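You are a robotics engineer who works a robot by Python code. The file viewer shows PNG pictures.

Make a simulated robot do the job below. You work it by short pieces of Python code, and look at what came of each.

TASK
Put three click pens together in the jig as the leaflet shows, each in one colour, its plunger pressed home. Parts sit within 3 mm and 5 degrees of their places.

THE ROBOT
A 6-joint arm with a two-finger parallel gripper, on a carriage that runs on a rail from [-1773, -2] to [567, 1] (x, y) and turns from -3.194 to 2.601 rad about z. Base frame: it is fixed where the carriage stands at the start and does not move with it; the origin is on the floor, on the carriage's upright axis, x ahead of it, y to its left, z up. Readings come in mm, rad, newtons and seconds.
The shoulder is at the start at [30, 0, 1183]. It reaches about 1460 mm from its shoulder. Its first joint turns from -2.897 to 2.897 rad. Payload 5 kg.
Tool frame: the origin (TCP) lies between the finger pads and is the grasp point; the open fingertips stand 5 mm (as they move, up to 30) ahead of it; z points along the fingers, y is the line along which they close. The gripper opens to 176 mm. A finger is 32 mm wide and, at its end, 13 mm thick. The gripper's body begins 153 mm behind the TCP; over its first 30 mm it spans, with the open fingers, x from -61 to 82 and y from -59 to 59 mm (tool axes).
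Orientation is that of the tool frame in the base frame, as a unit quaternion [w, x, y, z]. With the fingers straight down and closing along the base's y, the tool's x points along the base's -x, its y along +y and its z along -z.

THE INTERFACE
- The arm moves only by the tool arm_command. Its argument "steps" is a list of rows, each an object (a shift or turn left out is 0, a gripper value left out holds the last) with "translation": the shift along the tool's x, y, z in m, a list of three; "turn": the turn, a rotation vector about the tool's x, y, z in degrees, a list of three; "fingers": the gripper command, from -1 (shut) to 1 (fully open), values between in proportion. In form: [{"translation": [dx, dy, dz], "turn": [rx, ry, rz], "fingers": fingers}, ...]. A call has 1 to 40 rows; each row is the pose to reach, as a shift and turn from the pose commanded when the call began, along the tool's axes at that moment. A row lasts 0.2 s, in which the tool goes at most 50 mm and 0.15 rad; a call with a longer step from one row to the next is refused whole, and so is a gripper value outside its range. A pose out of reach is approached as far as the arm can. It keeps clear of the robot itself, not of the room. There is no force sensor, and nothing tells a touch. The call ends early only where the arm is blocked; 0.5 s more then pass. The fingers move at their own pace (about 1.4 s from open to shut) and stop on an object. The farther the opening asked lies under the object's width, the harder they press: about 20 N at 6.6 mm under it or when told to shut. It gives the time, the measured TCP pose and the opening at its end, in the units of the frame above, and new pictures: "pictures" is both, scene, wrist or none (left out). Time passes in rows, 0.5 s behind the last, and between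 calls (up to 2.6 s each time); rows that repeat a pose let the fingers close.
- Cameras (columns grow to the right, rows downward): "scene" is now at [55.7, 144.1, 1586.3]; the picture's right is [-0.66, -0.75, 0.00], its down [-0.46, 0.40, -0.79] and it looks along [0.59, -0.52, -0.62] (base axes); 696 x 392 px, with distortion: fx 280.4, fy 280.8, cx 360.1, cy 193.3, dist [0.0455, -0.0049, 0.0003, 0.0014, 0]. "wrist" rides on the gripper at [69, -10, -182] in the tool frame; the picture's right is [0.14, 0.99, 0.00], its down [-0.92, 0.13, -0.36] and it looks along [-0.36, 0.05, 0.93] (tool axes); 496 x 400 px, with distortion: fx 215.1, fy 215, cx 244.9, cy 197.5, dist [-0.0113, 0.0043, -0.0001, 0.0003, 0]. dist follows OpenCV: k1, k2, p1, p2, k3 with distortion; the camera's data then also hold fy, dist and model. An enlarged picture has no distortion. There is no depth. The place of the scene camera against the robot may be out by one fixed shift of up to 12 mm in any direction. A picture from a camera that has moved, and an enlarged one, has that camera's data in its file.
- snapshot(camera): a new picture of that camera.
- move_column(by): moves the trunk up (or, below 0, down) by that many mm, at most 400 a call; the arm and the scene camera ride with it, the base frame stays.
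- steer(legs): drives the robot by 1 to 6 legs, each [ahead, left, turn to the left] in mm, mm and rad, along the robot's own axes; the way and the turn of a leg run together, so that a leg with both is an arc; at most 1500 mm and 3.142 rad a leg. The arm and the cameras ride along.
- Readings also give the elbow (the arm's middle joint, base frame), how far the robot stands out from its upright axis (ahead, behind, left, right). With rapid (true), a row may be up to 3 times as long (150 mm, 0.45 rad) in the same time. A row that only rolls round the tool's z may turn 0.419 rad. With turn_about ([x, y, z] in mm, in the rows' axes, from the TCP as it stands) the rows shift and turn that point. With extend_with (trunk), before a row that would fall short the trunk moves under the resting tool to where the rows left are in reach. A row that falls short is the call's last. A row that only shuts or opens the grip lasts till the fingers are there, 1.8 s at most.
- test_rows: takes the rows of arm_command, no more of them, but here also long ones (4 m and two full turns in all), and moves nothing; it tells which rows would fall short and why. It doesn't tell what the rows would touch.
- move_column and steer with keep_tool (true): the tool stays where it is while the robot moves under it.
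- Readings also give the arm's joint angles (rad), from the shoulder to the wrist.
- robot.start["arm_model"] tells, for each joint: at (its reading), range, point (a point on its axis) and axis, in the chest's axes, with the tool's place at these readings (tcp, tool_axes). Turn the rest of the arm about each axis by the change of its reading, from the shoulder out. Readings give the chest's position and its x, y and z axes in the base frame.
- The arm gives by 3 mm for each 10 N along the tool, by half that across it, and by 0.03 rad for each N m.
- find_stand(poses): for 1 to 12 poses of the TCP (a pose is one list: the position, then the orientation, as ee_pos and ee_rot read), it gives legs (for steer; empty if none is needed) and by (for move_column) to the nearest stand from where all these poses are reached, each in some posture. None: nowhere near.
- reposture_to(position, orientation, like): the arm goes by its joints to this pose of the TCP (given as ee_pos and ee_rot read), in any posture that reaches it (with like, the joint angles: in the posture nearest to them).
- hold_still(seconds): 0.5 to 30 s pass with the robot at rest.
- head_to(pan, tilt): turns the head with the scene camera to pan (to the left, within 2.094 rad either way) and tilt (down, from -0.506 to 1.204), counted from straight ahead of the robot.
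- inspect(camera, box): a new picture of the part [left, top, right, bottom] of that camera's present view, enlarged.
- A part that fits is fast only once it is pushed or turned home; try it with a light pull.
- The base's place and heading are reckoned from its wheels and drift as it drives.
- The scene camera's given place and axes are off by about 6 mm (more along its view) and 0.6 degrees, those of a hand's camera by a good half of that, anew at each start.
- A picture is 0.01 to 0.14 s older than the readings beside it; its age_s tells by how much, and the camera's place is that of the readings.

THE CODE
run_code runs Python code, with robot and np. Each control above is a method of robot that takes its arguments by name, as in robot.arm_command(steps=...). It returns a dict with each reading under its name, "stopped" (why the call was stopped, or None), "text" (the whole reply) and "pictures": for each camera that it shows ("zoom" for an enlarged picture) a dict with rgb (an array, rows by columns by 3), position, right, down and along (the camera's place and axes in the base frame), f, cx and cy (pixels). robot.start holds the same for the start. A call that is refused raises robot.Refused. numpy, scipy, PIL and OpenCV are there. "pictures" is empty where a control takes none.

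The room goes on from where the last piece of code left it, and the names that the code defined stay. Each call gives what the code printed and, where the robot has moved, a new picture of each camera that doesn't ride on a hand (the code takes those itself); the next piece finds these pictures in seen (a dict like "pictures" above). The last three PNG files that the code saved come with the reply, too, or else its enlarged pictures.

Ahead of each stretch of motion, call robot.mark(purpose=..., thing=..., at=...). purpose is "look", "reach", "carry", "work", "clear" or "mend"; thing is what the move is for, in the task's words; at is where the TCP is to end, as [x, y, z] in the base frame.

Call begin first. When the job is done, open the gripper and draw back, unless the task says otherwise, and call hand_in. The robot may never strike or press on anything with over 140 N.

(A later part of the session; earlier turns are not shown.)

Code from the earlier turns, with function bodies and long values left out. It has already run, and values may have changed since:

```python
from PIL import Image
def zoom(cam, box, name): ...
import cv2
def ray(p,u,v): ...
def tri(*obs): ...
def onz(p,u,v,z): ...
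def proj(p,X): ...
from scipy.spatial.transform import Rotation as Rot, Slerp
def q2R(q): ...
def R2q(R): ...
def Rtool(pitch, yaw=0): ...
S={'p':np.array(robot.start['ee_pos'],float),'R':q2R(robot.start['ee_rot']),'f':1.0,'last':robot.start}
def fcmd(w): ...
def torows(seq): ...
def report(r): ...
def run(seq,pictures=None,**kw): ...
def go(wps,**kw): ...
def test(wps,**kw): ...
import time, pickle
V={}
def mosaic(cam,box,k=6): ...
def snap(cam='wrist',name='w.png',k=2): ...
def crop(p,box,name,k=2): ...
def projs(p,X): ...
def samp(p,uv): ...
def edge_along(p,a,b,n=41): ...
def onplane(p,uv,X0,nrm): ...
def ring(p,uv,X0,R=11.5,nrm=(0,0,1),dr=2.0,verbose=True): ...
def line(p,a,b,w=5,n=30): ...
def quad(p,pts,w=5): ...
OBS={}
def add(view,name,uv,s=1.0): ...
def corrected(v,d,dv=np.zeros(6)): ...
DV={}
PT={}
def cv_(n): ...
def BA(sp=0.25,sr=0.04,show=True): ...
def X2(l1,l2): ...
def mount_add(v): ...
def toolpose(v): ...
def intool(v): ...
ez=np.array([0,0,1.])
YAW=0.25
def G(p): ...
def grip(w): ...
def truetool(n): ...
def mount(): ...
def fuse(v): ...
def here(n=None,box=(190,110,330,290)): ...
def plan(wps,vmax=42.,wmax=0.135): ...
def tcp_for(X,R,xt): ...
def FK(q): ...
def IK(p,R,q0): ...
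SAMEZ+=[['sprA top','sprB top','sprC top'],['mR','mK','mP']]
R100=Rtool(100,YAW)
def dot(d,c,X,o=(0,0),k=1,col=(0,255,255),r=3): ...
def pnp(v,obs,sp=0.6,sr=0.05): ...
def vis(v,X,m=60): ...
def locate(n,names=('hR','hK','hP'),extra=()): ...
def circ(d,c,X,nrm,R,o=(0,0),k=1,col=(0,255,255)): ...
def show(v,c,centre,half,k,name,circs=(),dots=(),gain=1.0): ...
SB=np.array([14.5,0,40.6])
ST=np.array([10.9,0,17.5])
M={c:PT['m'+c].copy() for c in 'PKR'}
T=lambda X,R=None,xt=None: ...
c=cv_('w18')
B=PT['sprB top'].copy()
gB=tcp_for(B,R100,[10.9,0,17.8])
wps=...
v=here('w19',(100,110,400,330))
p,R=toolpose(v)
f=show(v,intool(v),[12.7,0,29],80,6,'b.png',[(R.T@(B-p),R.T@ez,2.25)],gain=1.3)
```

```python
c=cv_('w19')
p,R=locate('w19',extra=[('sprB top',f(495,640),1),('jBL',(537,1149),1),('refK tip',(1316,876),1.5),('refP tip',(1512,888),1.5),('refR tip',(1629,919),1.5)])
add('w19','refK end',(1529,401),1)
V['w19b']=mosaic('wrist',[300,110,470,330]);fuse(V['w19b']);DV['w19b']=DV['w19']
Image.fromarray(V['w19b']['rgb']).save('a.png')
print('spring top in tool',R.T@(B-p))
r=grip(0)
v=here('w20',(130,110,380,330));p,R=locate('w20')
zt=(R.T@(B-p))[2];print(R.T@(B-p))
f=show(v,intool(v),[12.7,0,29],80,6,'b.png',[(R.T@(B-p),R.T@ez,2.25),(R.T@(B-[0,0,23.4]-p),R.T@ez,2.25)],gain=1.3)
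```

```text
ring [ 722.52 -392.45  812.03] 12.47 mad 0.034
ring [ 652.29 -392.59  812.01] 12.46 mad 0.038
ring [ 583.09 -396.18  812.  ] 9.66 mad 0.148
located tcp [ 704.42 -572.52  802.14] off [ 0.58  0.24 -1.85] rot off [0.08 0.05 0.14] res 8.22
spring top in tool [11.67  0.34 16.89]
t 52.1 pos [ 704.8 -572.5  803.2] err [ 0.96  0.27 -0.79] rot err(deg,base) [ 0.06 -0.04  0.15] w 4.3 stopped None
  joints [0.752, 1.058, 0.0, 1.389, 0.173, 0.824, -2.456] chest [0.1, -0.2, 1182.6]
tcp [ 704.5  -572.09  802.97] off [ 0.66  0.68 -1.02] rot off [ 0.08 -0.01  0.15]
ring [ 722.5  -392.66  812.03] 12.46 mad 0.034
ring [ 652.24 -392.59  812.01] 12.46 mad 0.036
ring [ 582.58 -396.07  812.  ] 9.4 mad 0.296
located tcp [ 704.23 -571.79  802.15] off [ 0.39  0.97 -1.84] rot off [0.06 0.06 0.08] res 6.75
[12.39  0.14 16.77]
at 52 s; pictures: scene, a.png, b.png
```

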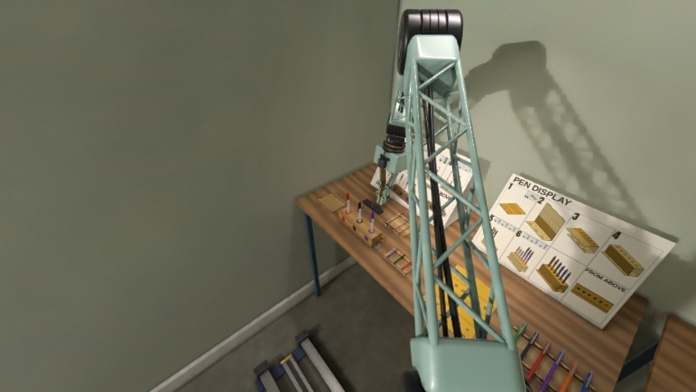

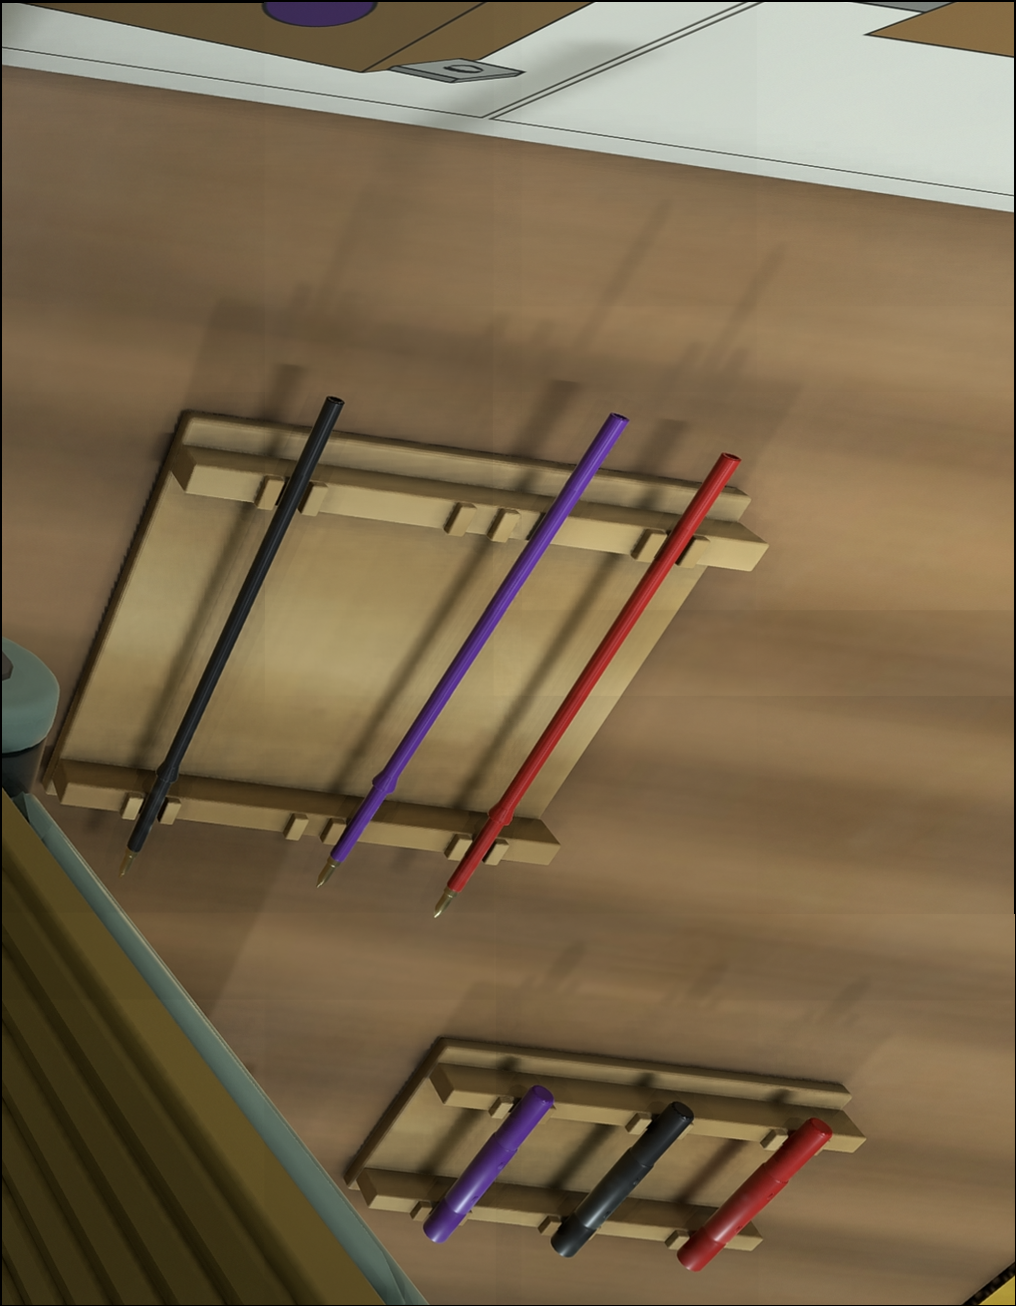

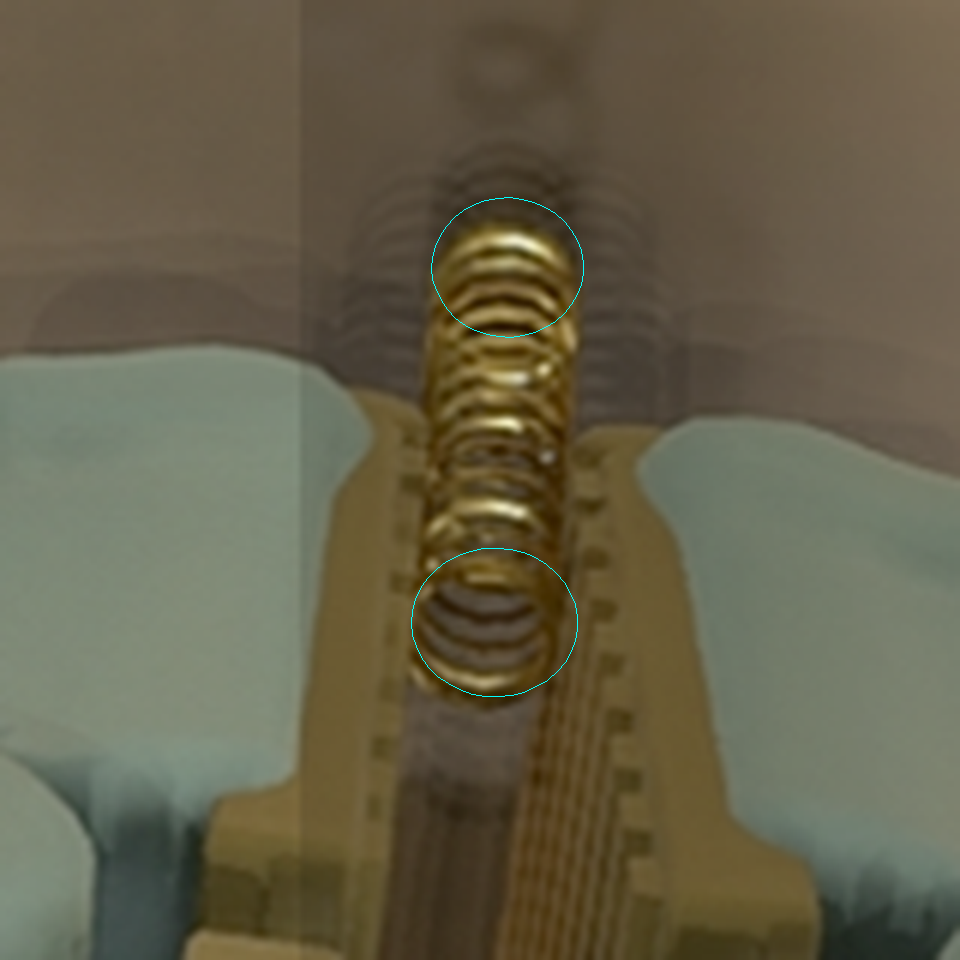

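```python
del OBS[('w19','hP')],OBS[('w20','hP')]
def ringq(c,X,R,nrm,dr):
    import io,contextlib
    b=io.StringIO()
    with contextlib.redirect_stdout(b): u=ring(c,projs(c,X)[0],X,R=R,nrm=nrm,dr=dr)
    t=b.getvalue().split();return u,float(t[-3]),float(t[-1])
def locate(n,names=('hR','hK','hP'),extra=()):
    c=cv_(n);obs=list(extra)
    for h in names:
        if vis(c,PT[h],10):
            top=h[0]=='h';R_=12.38 if top else 11.95
            u,rr,mad=ringq(c,PT[h],R_,(0,0,1) if top else (0,1,0),2.4)
            if abs(rr-R_)<0.25 and mad<(0.075 if V[n]['cam']=='wrist' else 0.15): obs.append((h,u,0.5))
    for o in obs: add(n,*o)
    if obs: DV[n],e=pnp(V[n],obs)
    else: DV[n],e=np.zeros(6),np.zeros(1)
    if V[n]['cam']!='wrist': print('scene',[o[0] for o in obs],DV[n]);return
    p,R=truetool(n)
    print('located',[o[0] for o in obs],'tcp',p,'off',p-V[n]['cmd'][0],'rot off',Rot.from_matrix(R@V[n]['cmd'][1].T).as_rotvec(degrees=True),'res',np.round(np.abs(e).max(),2));return p,R
def conv(a,b,uv):
    "pixel of mosaic a in mosaic b (same camera pose)"
    a,b=V[a],V[b];return (np.array(uv,float)-[a['cx'],a['cy']])/a['f']*b['f']+[b['cx'],b['cy']]
for n,u in (('refK end',(335,400)),('refP end',(619,417)),('refR end',(731,457)),('plP end',(541,1096)),('plK end',(680,1112)),('plR end',(818,1129))): add('w19',n,conv('w19b','w19',u),1.2)
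SAMEZ+=[['refK tip','refP tip','refR tip','refK end','refP end','refR end']]
t0=time.time();BA(sp=0.55,sr=0.04,show=['m','spr','ref','pl']);print(time.time()-t0)
M={c:PT['m'+c].copy() for c in 'PKR'}
p,R=truetool('w19');zb=(R.T@(PT['sprB bot']-p))[2]
SB=onplane(intool(V['w20']),f(503,292),[0,0,zb-0.3],ez)[0];ST=SB+23.5*R.T@ez;print(SB,ST)
end=T(M['R']+[0,0,5])
robot.mark(purpose='carry',thing='spring',at=end.tolist())
wps=[(S['p']+[0,0,30],R100,None,20),(T([712,-510,900]),R100),(T(M['R']+[-2,-22,28]),R100,None,35),(T(M['R']+[0,0,16]),R100,None,16),(end,R100,None,8)]
r=go(wps)
v=here('w21',(170,110,400,260));p,R=locate('w21')
c=cv_('w21');print('tip - mouth',p+R@SB-M['R'])
f=show(v,c,p+R@SB,80,6,'b.png',[(p+R@SB,ez,2.25),(M['R'],ez,3.3),(M['R'],ez,4.7)],gain=1.3)
```

```text
cost 96.3 n 526
wrist [ 0.19 -0.2   0.    0.86 -2.53 -1.77] sd [0.04 0.03 0.03 0.51 0.27 0.28]
scene [-0.39  0.48 -0.79  5.82 -1.36  3.37] sd [0.14 0.12 0.1  2.44 2.89 1.9 ]
s0 dv [ 0.01  0.    0.    0.03 -0.06 -0.03] rms 1.38 []
s1 dv [-0.01 -0.01 -0.   -0.06  0.11 -0.03] rms 0.85 []
s12 dv [ 0.    0.01 -0.    0.06 -0.05  0.05] rms 0.38 []
s2 dv [ 0.01  0.01 -0.    0.07 -0.09  0.01] rms 0.6 []
s4 dv [-0.01 -0.   -0.   -0.    0.13 -0.04] rms 0.99 []
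s6 dv [ 0.   -0.   -0.   -0.06 -0.04  0.06] rms 1.27 []
w0 dv [-0.02 -0.01  0.01 -0.44  0.2   0.39] rms 1.19 []
w1 dv [ 0.   -0.02 -0.03 -0.11 -0.01  0.13] rms 0.76 []
w10 dv [-0.   -0.    0.02 -0.09  0.06 -0.55] rms 0.52 []
w11 dv [ 0.01  0.02  0.04 -0.87 -0.9  -0.33] rms 0.99 []
w12 dv [-0.01 -0.01 -0.05  0.32 -0.2  -0.42] rms 0.93 []
w13 dv [-0.01  0.   -0.   -0.17  0.72 -0.42] rms 0.61 []
w14 dv [ 0.01  0.    0.01  0.14 -0.49 -0.19] rms 0.06 []
w15 dv [-0.    0.   -0.   -0.05  0.36 -0.22] rms 0.06 []
w16 dv [ 0.01 -0.01 -0.01 -0.05  0.07  0.36] rms 0.59 []
w17 dv [ 0.01 -0.01 -0.01 -0.32 -0.45  0.1 ] rms 0.08 []
w18 dv [ 0.01 -0.01 -0.01 -0.43 -0.66  0.25] rms 0.11 []
w19 dv [ 0.03  0.   -0.    0.18 -0.38 -0.24] rms 0.69 []
w2 dv [ 0.   -0.01  0.02  0.45  0.02  0.15] rms 0.91 []
w20 dv [ 0.01  0.   -0.01  0.12 -0.24  0.14] rms 0.11 []
w3 dv [-0.   -0.03 -0.01 -0.61  0.24  1.34] rms 0.46 []
w4 dv [-0.02  0.02  0.03  0.23  0.63 -0.43] rms 0.55 []
w5 dv [-0.    0.   -0.01  0.33  0.22  0.07] rms 0.54 []
w6 dv [ 0.   -0.   -0.    0.34  0.17 -0.04] rms 0.46 []
w7 dv [-0.02  0.04 -0.   -0.33  0.69 -0.39] rms 1.01 []
w8 dv [ 0.01  0.02  0.03  0.53 -0.05  0.66] rms 0.6 []
w9 dv [-0.01  0.   -0.01  0.82 -0.14  0.03] rms 0.73 []
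sprA top [ 630.69 -338.28  783.67] [0.52 0.24 0.25]
sprA bot [ 630.69 -338.17  760.4 ] [0.53 0.26 0.33]
sprB top [ 703.9  -581.27  783.67] [0.53 0.32 0.25]
sprB bot [ 703.95 -581.18  759.4 ] [0.54 0.35 0.46]
refK tip [ 596.91 -484.51  773.34] [0.56 0.3  0.28]
refK end [ 597.19 -598.22  773.34] [0.58 0.37 0.28]
refP tip [ 555.   -488.77  773.34] [0.58 0.32 0.28]
refP end [ 549.39 -602.45  773.34] [0.61 0.38 0.28]
refR end [ 527.06 -598.23  773.34] [0.61 0.38 0.28]
sprC top [ 555.82 -427.77  783.67] [0.56 0.25 0.25]
sprC bot [ 555.72 -427.6   759.98] [0.58 0.28 0.42]
pl0 [ 667.88 -547.59  767.48] [0.81 0.55 0.97]
pl1 [ 667.36 -520.4   767.27] [0.85 0.4  0.85]
pl2 [ 775.87 -519.92  766.99] [0.57 0.38 0.55]
pl3 [ 776.6  -547.25  767.45] [0.58 0.39 0.57]
plP end [ 477.37 -432.64  774.9 ] [0.61 0.31 0.3 ]
plP tip [ 476.98 -374.48  775.1 ] [0.64 0.33 0.34]
plK end [ 442.34 -432.61  774.83] [0.64 0.31 0.32]
plR end [ 407.53 -432.5   774.92] [0.68 0.34 0.34]
plK tip [ 442.04 -375.    775.76] [0.97 0.64 1.18]
plR tip [ 407.06 -374.76  775.21] [0.75 0.45 0.57]
refR tip [ 527.06 -484.51  773.35] [0.61 0.35 0.28]
mR [ 722.61 -393.82  908.28] [0.52 0.3  0.23]
mK [ 652.13 -393.99  908.27] [0.52 0.23 0.23]
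mP [ 581.83 -394.53  908.29] [0.54 0.23 0.22]
15.233811616897583
[15.76  0.3  40.77] [11.65  0.3  17.64]
t 54.9 pos [ 723.2 -385.2  956.2] err [ 0.58 -0.46 -1.07] rot err(deg,base) [0.14 0.05 0.16] w 4.3 stopped None
  joints [0.569, 0.775, 0.0, 1.67, 0.206, 0.805, -2.297] chest [0.2, -0.3, 1182.6]
tcp [ 723.66 -385.08  956.51] off [ 1.05 -0.35 -0.76] rot off [ 0.14 -0.01  0.19]
located ['hR', 'hK', 'hP'] tcp [ 723.07 -384.43  956.6 ] off [ 0.46  0.31 -0.68] rot off [0.16 0.01 0.18] res 0.13
tip - mouth [0.23 1.07 5.4 ]
at 55 s; pictures: scene, b.png
```

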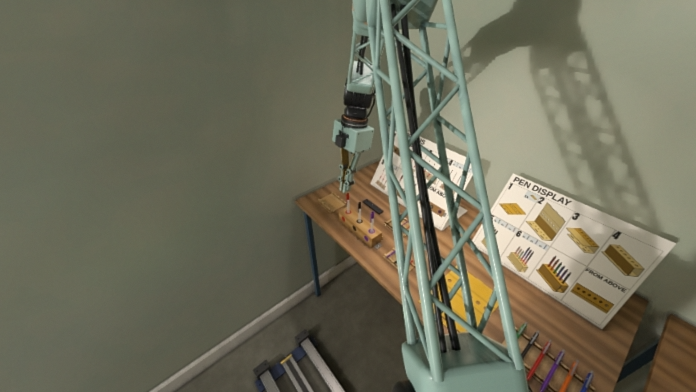

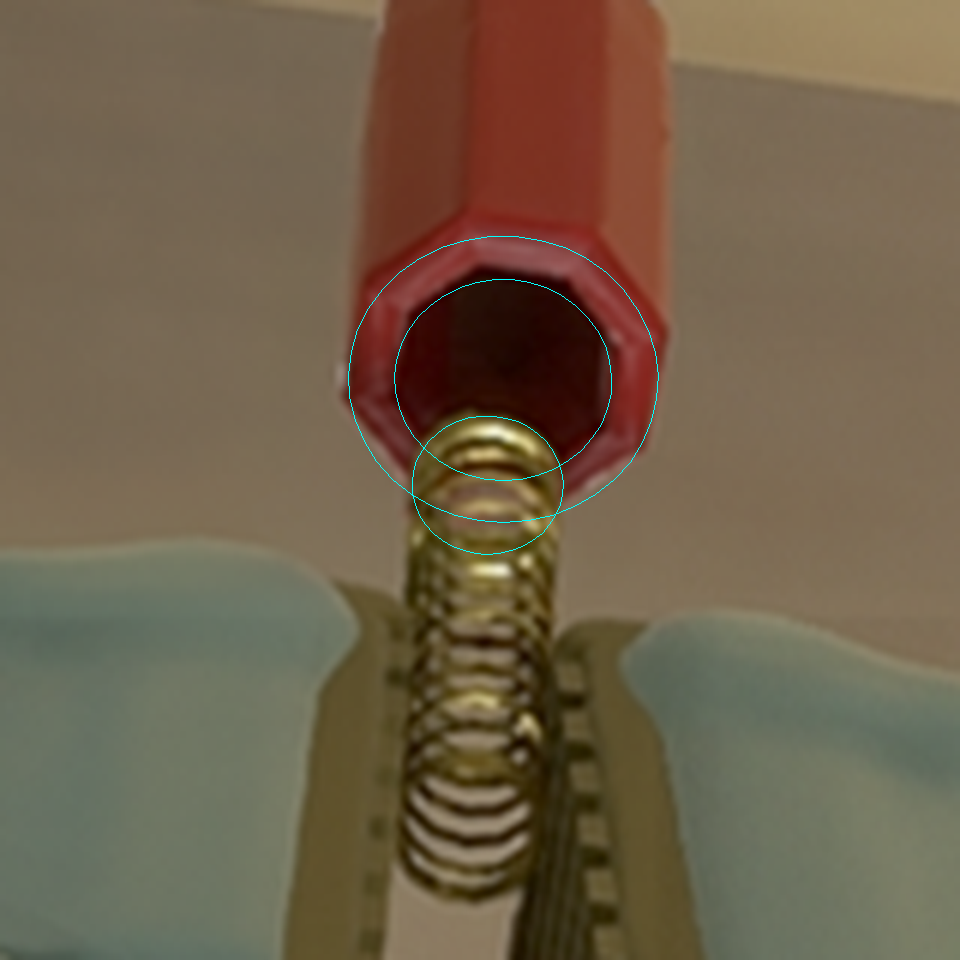

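```python
M['R']=onplane(c,f(507,365),M['R'],ez)[0];print(M['R'],p+R@SB-M['R'])
r=go([(S['p']+[-0.35,-1.4,-3.5],R100,None,4)])
v=here('w22',(170,110,400,260));p,R=locate('w22')
c=cv_('w22');print('tip - mouth',p+R@SB-M['R'])
f=show(v,c,p+R@SB,80,6,'b.png',[(p+R@SB,ez,2.25),(M['R'],ez,3.3),(M['R'],ez,4.7)],gain=1.3)
```

```text
[ 722.57 -394.36  908.28] [0.26 1.6  5.4 ]
t 55.4 pos [ 722.3 -385.5  952.4] err [ 0.03  0.64 -1.37] rot err(deg,base) [0.14 0.05 0.16] w 4.3 stopped None
  joints [0.571, 0.78, 0.0, 1.669, 0.206, 0.801, -2.3] chest [0.1, -0.2, 1182.6]
tcp [ 722.38 -386.    952.67] off [ 0.12  0.14 -1.1 ] rot off [0.18 0.07 0.23]
located ['hR', 'hK', 'hP'] tcp [ 722.94 -386.25  952.57] off [ 0.67 -0.11 -1.2 ] rot off [0.17 0.06 0.21] res 0.13
tip - mouth [ 0.09 -0.2   1.37]
at 55 s; pictures: scene, b.png
```

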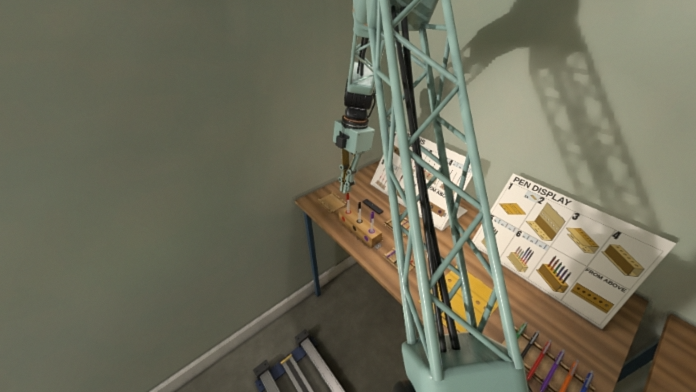

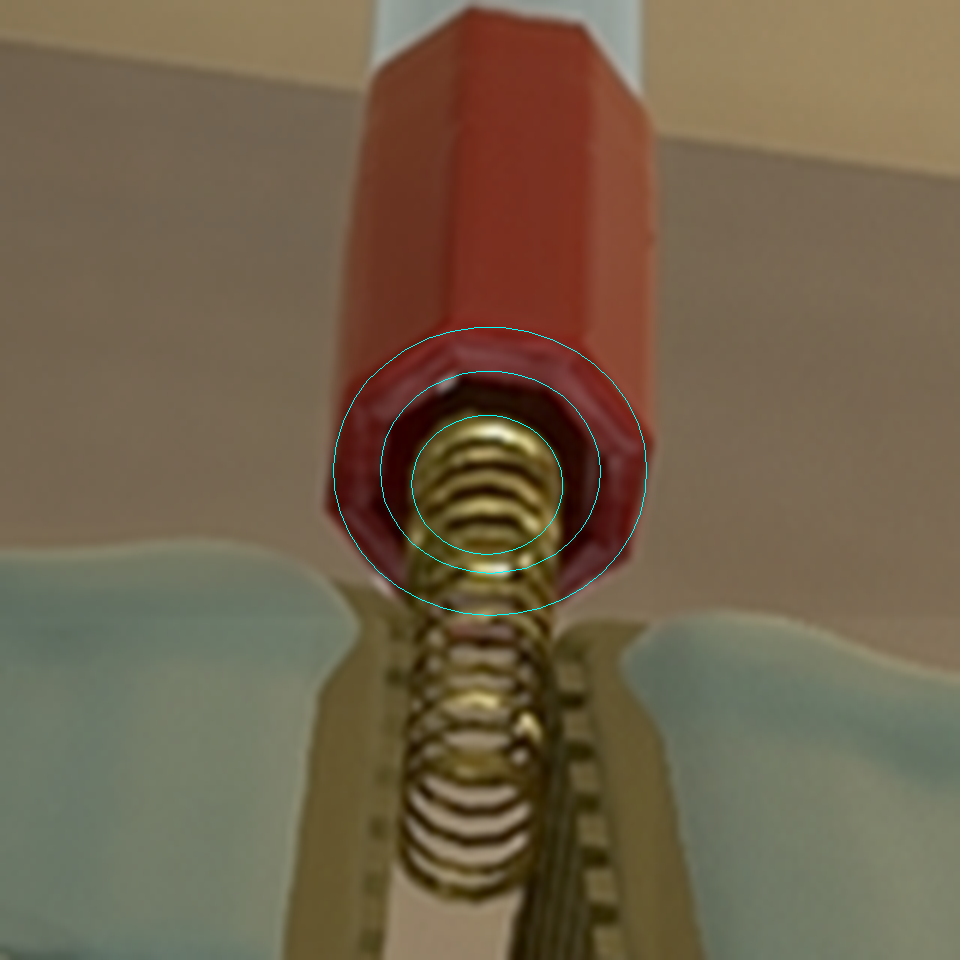

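```python
r=go([(S['p']+[0,0.1,-10.2],R100,None,5)])
v=here('w23',(170,110,400,260));p,R=locate('w23');c=cv_('w23');e=p+R@SB-M['R'];print('tip - mouth',e)
f=show(v,c,M['R'],80,6,'a.png',[(p+R@ST,ez,2.25),(M['R'],ez,4.7)],gain=1.3)
# the spring must not have moved in the fingers
def patch(v,X,h=22):
    u=projs(intool(v),X)[0];return cv2.getRectSubPix(cv2.cvtColor(v['rgb'],cv2.COLOR_RGB2GRAY).astype(np.float32),(2*h,2*h),tuple(float(x) for x in u))
sh=cv2.phaseCorrelate(patch(V['w22'],ST),patch(v,ST));print(sh)
if np.hypot(*e[:2])<1.2 and e[2]<-6.5 and np.hypot(*sh[0])<2 and sh[1]>0.3:
    robot.mark(purpose='clear',thing='spring',at=S['p'].tolist())
    r=grip(14)
    v=here('w24',(170,110,400,260));locate('w24');f=show(v,cv_('w24'),M['R']-[0,0,40],160,3,'b.png',gain=1.2)
```

```text
t 56.6 pos [ 722.4 -386.6  941.7] err [ 0.13 -0.56 -1.87] rot err(deg,base) [ 0.06 -0.04  0.15] w 4.3 stopped None
  joints [0.569, 0.791, 0.0, 1.674, 0.208, 0.785, -2.302] chest [0.2, -0.3, 1182.6]
tcp [ 722.32 -385.69  942.27] off [ 0.05  0.35 -1.3 ] rot off [0.04 0.05 0.19]
located ['hR', 'hK', 'hP'] tcp [ 723.14 -385.21  942.47] off [ 0.87  0.83 -1.1 ] rot off [0.06 0.02 0.18] res 0.14
tip - mouth [ 0.31  0.75 -8.71]
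((0.5795316023115653, 0.39942328562083773), 0.9865618908258132)
t 57.4 pos [ 722.4 -386.6  941.9] err [ 0.13 -0.56 -1.67] rot err(deg,base) [ 0.06 -0.04  0.15] w 13.8 stopped None
  joints [0.569, 0.789, 0.0, 1.674, 0.208, 0.785, -2.302] chest [0.1, -0.2, 1182.6]
tcp [ 722.3  -385.65  942.42] off [ 0.04  0.39 -1.15] rot off [0.04 0.04 0.18]
located ['hR', 'hK', 'hP'] tcp [ 723.16 -385.36  942.4 ] off [ 0.9   0.68 -1.17] rot off [0.04 0.01 0.18] res 0.08
at 57 s; pictures: scene, a.png, b.png
```

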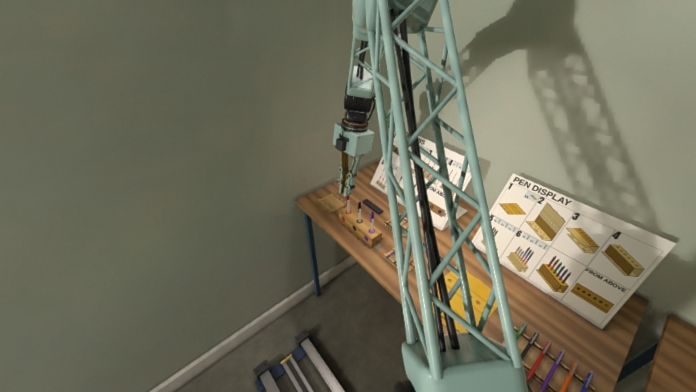

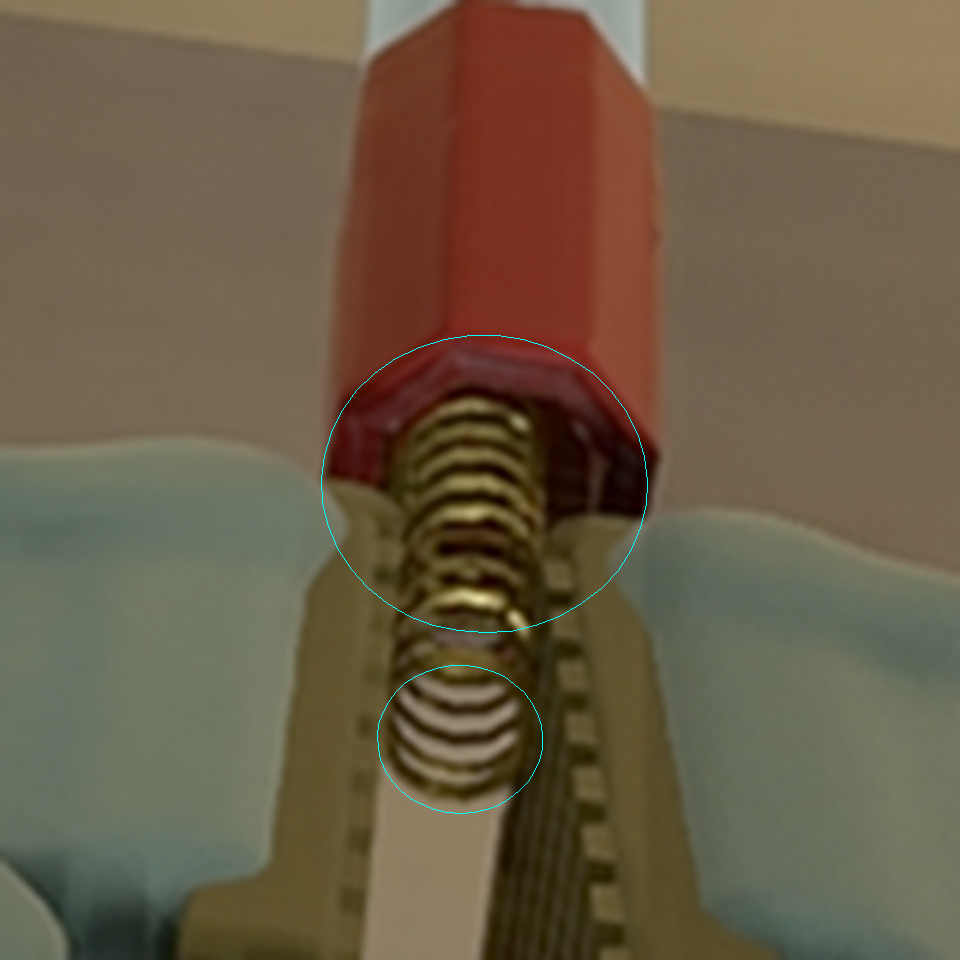

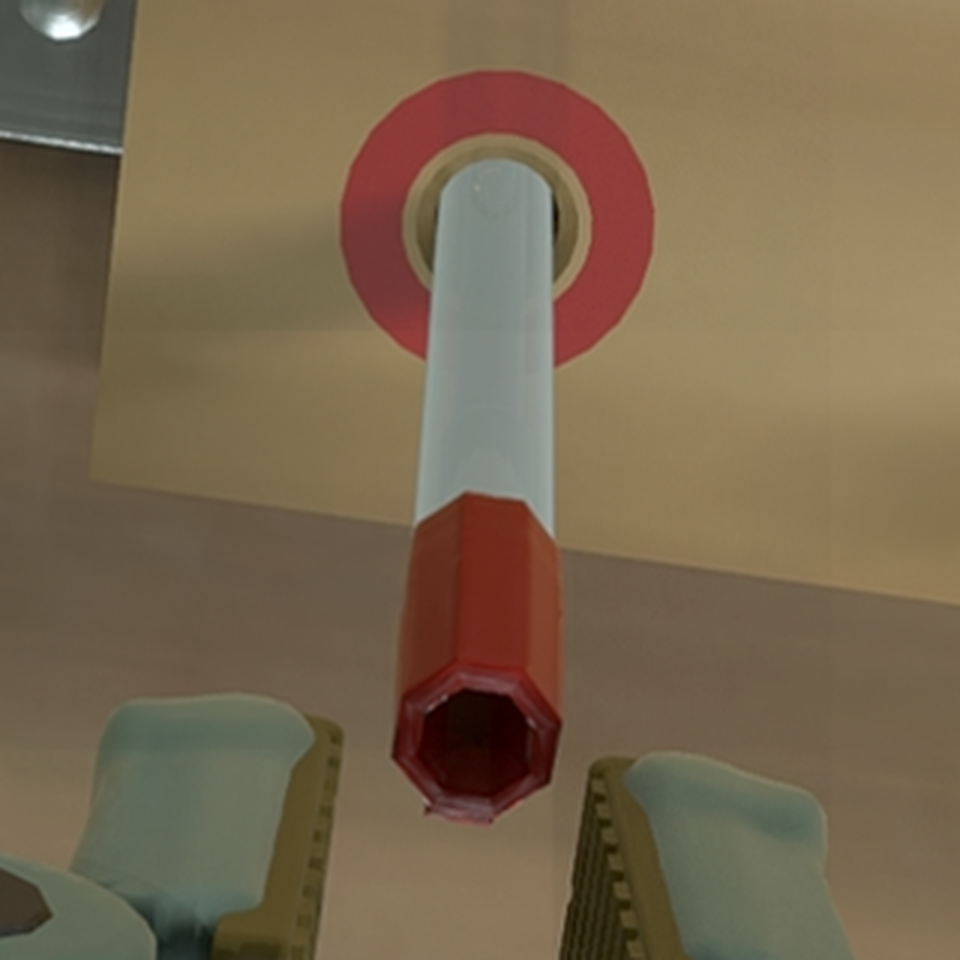

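```python
C=PT['sprC top'].copy();R95=Rtool(95,YAW);OFF=np.array([0.5,0.0,-1.2])
gC=tcp_for(C,R95,[-13.0,0,17.8]);print(gC,'near corner',gC+R95@[-16,0,28],'hub',gC+R95@[-21,0,-25],'jig back',PT['jBR'])
robot.mark(purpose='reach',thing='spring',at=gC.tolist())
wps=[(S['p']+[-20,-34,15],R100,None,28),([600,-455,920],R95),(G(gC+[0,-10,50]),R95),(G(gC+[0,-5,18]),R95,None,16),(G(gC),R95,None,8)]
r=go(wps)
v=here('w25',(100,110,400,330));p,R=locate('w25');print('spring top in tool',R.T@(C-p))
Image.fromarray(v['rgb']).save('a.png')
f=show(v,intool(v),[-12,0,29],80,6,'b.png',[(R.T@(C-p),R.T@ez,2.25),(R.T@(C-[0,0,23.5]-p),R.T@ez,2.25)],gain=1.5)
V['s25']=mosaic('scene',[320,190,436,270]);fs=show(V['s25'],cv_('s25'),C,90,5,'c.png',[(C,ez,2.25)],gain=1.3)
```

```text
[ 555.88 -442.27  800.27] near corner [ 555.8  -423.89  773.77] hub [ 555.8  -423.53  827.  ] jig back [ 552.23 -420.18  812.24]
t 60.2 pos [ 556.8 -443.   799.7] err [ 1.42 -0.73 -1.77] rot err(deg,base) [0.11 0.06 0.16] w 13.8 stopped None
  joints [0.731, 0.869, 0.0, 1.972, 0.187, 0.365, -2.485] chest [0.1, -0.2, 1182.6]
tcp [ 556.68 -442.32  800.72] off [ 1.3  -0.05 -0.75] rot off [ 0.12 -0.07  0.13]
located ['hK'] tcp [ 556.01 -442.26  800.49] off [ 0.63  0.01 -0.98] rot off [ 0.12 -0.05  0.14] res 0.06
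spring top in tool [-12.93   0.11  18.04]
at 60 s; pictures: scene, a.png, b.png, c.png
```

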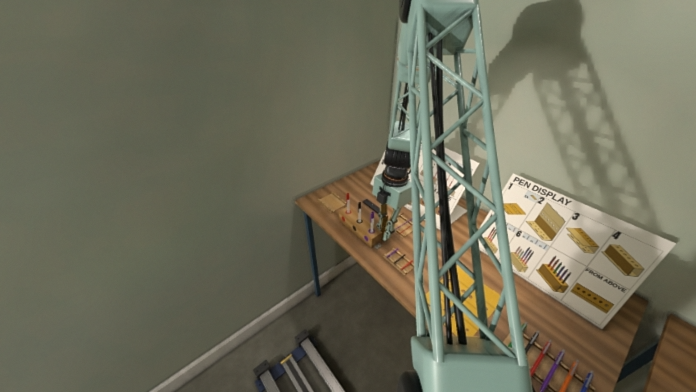

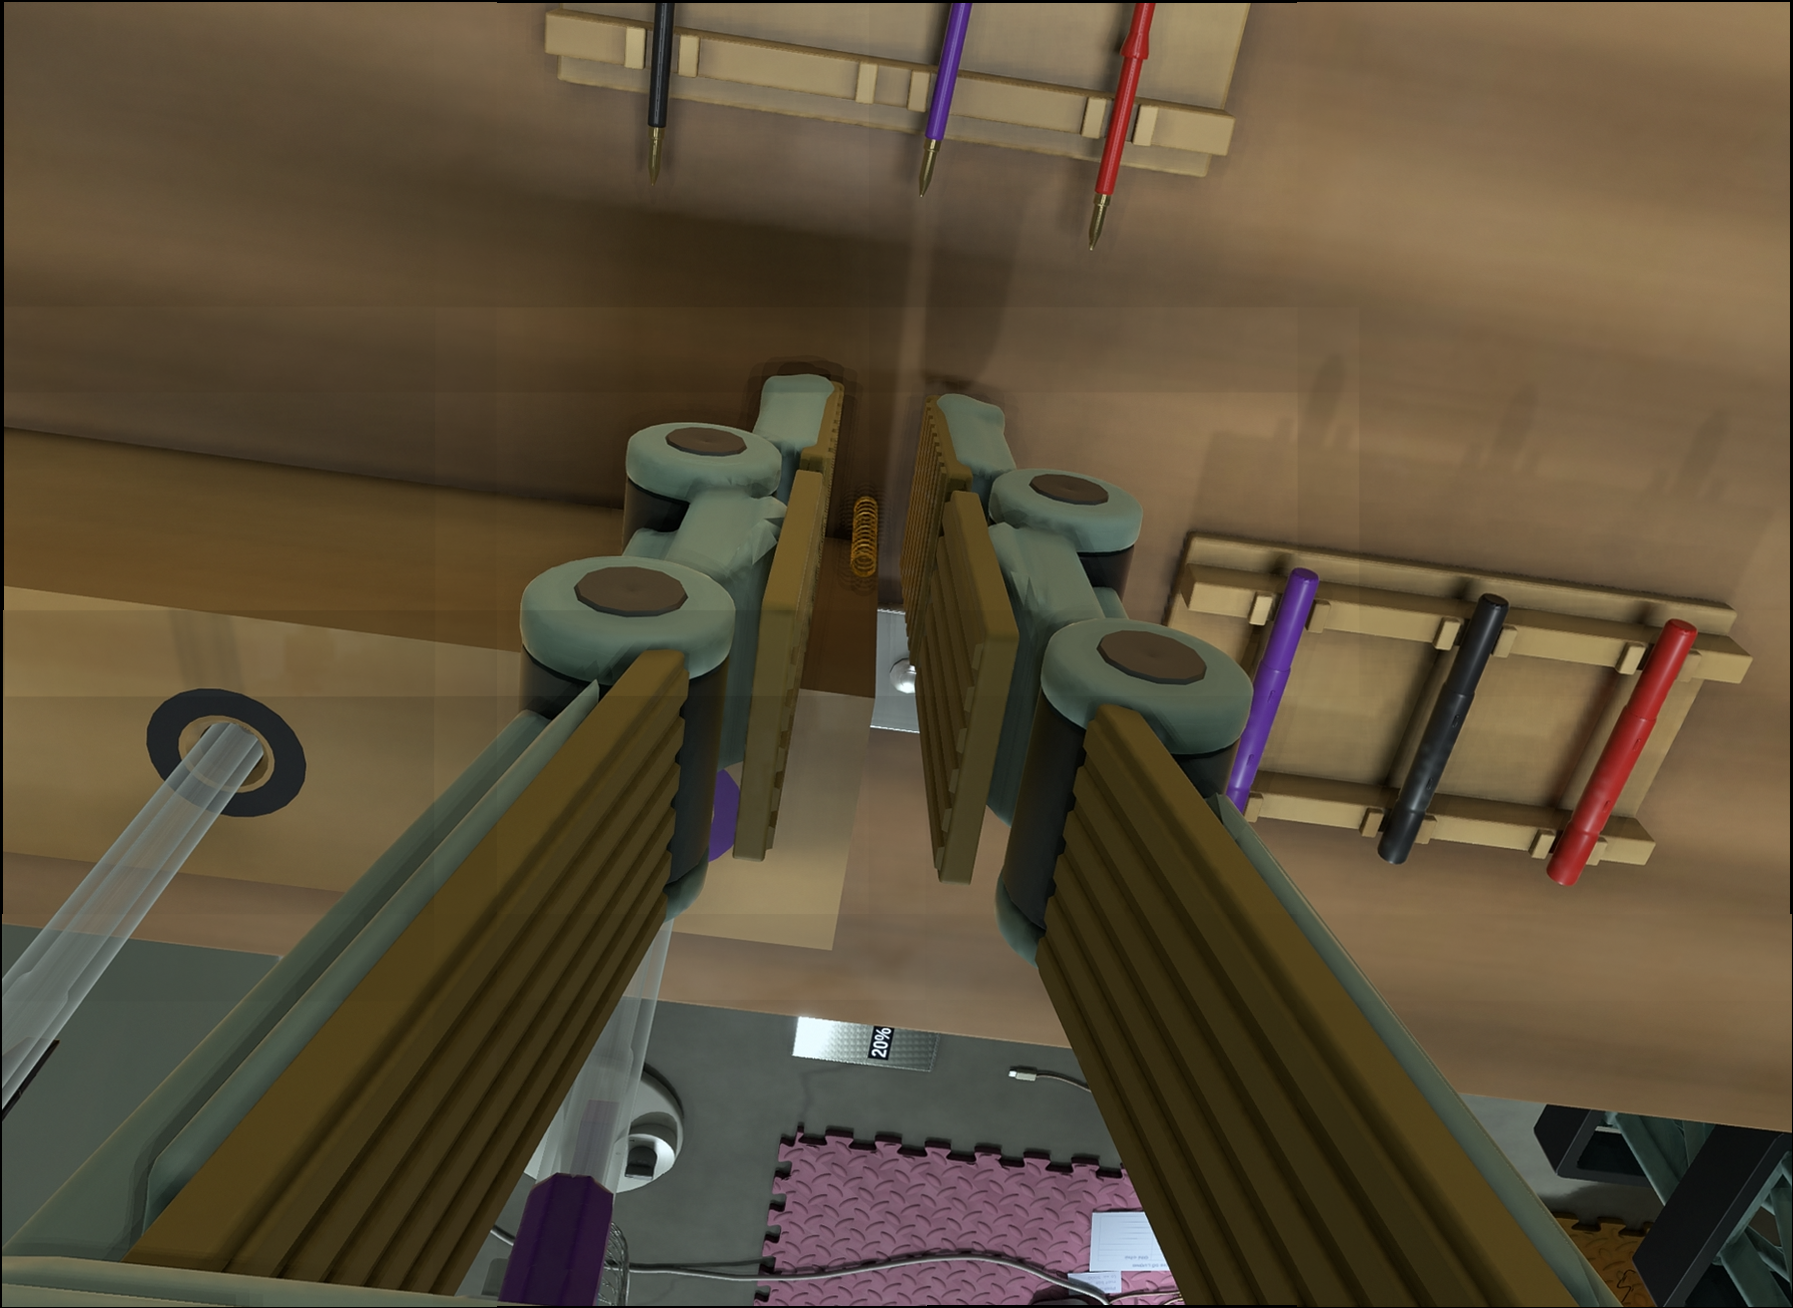

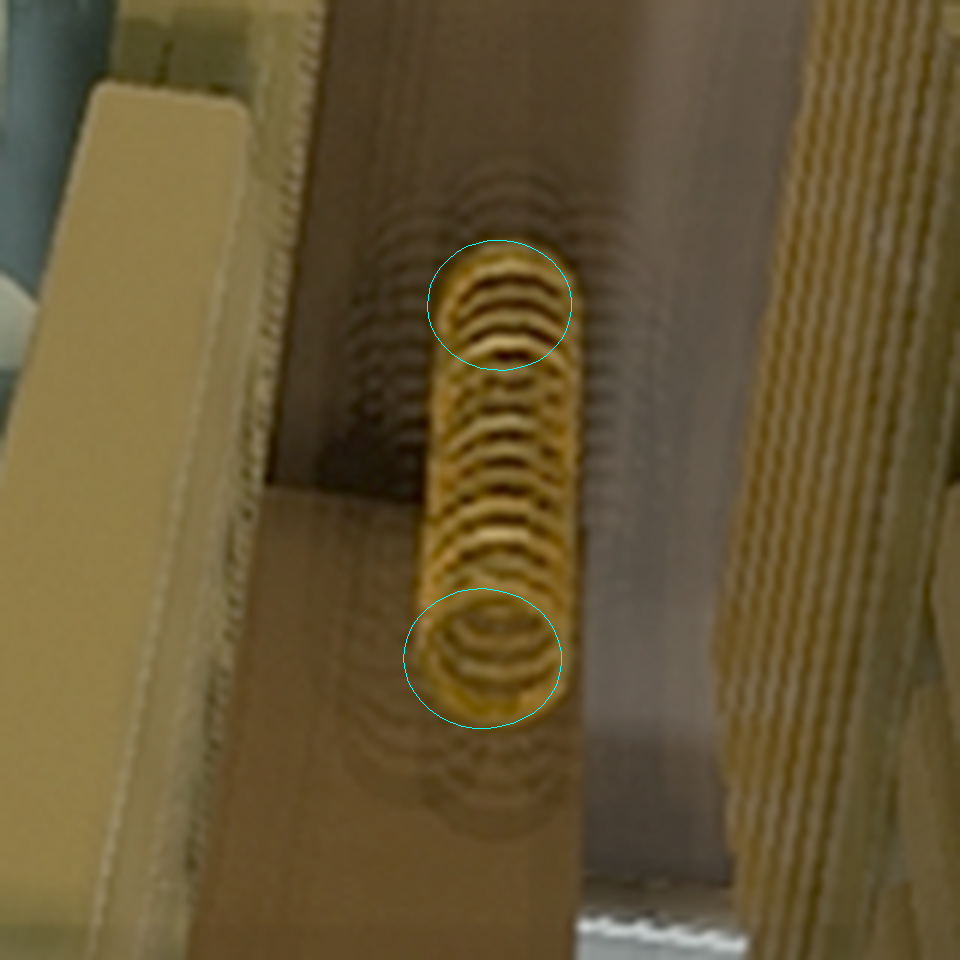

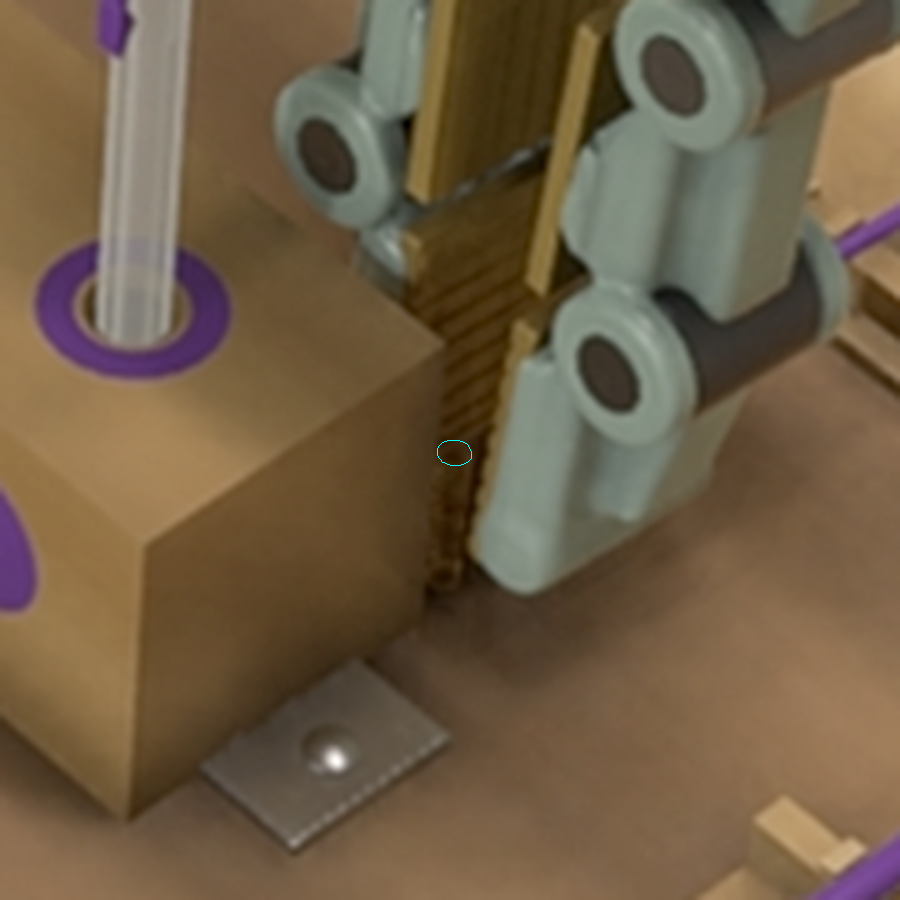

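```python
p,R=locate('w25',extra=[('sprC top',f(497,655),1),('sprC bot',f(509,305),1.5),('jBR',(871,697),1),('jFR',(832,949),1),('refK tip',(652,187),1.5),('refP tip',(921,197),1.5),('refR tip',(1091,250),1.5),('plP end',(1305,574),1.5),('plK end',(1494,599),1.5),('plR end',(1682,625),1.5)])
print(R.T@(C-p))
r=grip(0)
v=here('w26',(100,110,400,330));p,R=locate('w26',extra=[]);ST=R.T@(C-p);SB=R.T@(C-[0,0,23.4]-p);print(ST,SB);ST[1]=SB[1]=0.1
f=show(v,intool(v),[-12,0,29],80,6,'b.png',[(ST,SB-ST,2.25),(SB,SB-ST,2.25)],gain=1.8)
```

```text
located ['sprC top', 'sprC bot', 'jBR', 'jFR', 'refK tip', 'refP tip', 'refR tip', 'plP end', 'plK end', 'plR end', 'hK'] tcp [ 556.07 -441.89  800.24] off [ 0.69  0.38 -1.22] rot off [ 0.13 -0.05  0.04] res 4.27
[-12.58   0.2   17.77]
t 61.0 pos [ 556.8 -443.   799.7] err [ 1.42 -0.73 -1.77] rot err(deg,base) [0.11 0.06 0.16] w 4.3 stopped None
  joints [0.731, 0.869, 0.0, 1.972, 0.187, 0.365, -2.485] chest [0.1, -0.2, 1182.6]
tcp [ 556.68 -442.37  800.67] off [ 1.3 -0.1 -0.8] rot off [ 0.12 -0.07  0.14]
located ['hK'] tcp [ 556.13 -442.43  800.39] off [ 0.75 -0.16 -1.08] rot off [ 0.12 -0.05  0.15] res 0.05
[-13.11   0.23  17.96] [-11.02   0.25  41.27]
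at 61 s; pictures: scene, b.png
```

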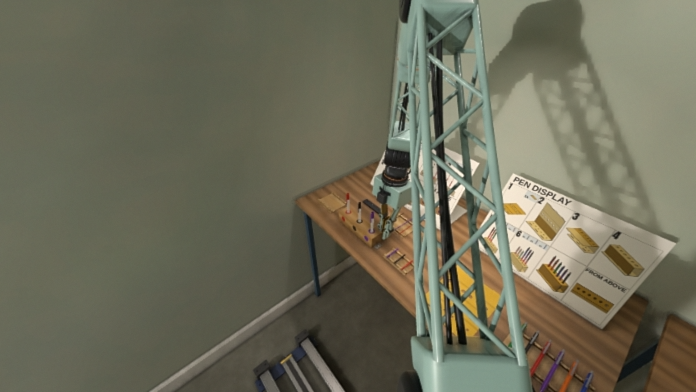

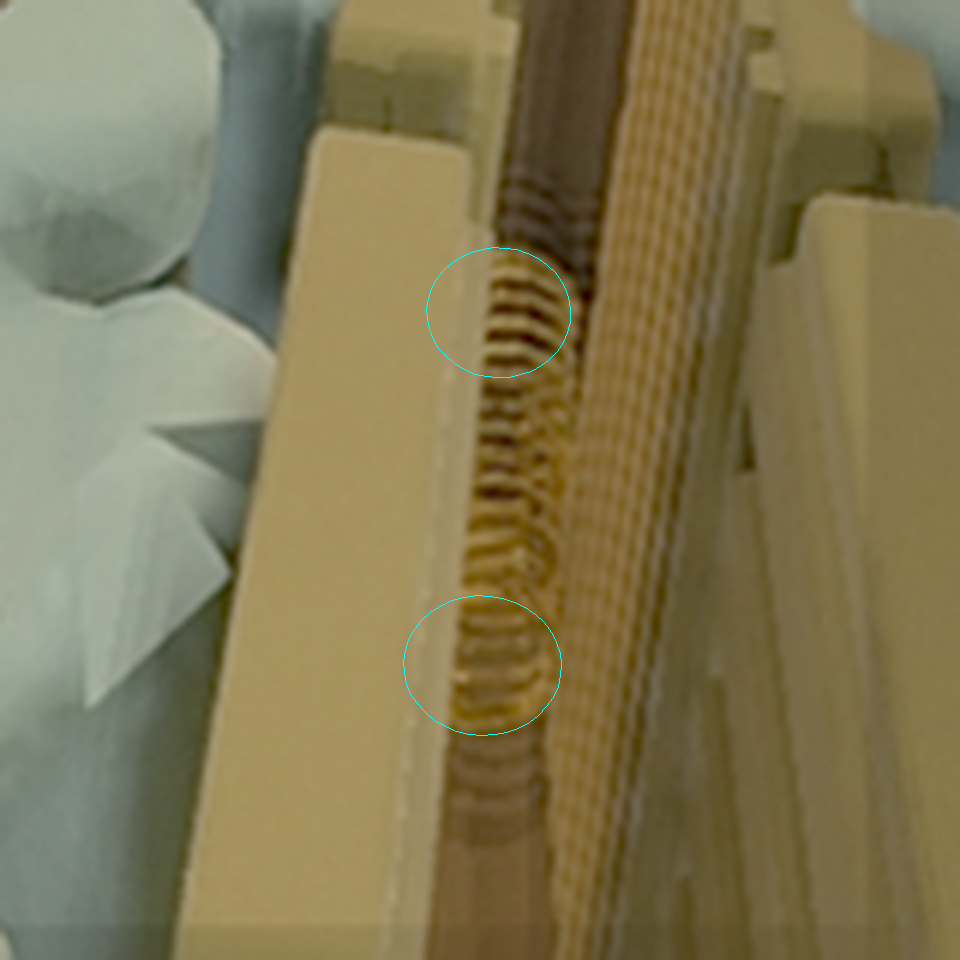

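```python
SB=np.array([-11.0,0.3,41.2]);ST=np.array([-13.0,0.2,17.9])
end=T(M['P']+[0,0,3.5],R95)
robot.mark(purpose='carry',thing='spring',at=end.tolist())
wps=[(S['p']+[0,-1,6],R95,None,7),(S['p']+[0,-6,50],R95,None,25),(T([565,-425,915],R95),R95),(T(M['P']+[-3,-6,26],R95),R95,None,25),(T(M['P']+[0,0,15],R95),R95,None,14),(end,R95,None,7)]
r=go(wps)
v=here('w27',(100,110,400,260));p,R=locate('w27')
c=cv_('w27');print('tip - mouth',p+R@SB-M['P'])
f=show(v,c,p+R@SB,80,6,'b.png',[(p+R@SB,ez,2.25),(M['P'],ez,3.3),(M['P'],ez,4.7)],gain=1.6)
V['s27']=mosaic('scene',[320,170,436,260]);locate('s27');fs=show(V['s27'],cv_('s27'),M['P'],50,10,'c.png',[(p+R@SB,ez,2.25),(M['P'],ez,4.7)],gain=1.3)
Image.fromarray(v['rgb']).save('a.png')
```

```text
t 63.6 pos [ 581.4 -409.   950.8] err [-0.29  0.08 -2.27] rot err(deg,base) [ 0.19 -0.02  0.15] w 4.3 stopped None
  joints [0.672, 0.658, 0.0, 1.965, 0.129, 0.578, -2.36] chest [0.1, -0.2, 1182.6]
tcp [ 580.78 -408.97  951.59] off [-0.91  0.1  -1.49] rot off [0.24 0.03 0.19]
located ['hR', 'hK', 'hP'] tcp [ 581.52 -409.38  951.56] off [-0.16 -0.3  -1.51] rot off [0.22 0.01 0.17] res 0.13
tip - mouth [-0.71 -0.15  3.25]
scene ['hR', 'hK', 'hP'] [ 0.01  0.01  0.    0.03 -0.06  0.03]
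at 64 s; pictures: scene, b.png, c.png, a.png
```

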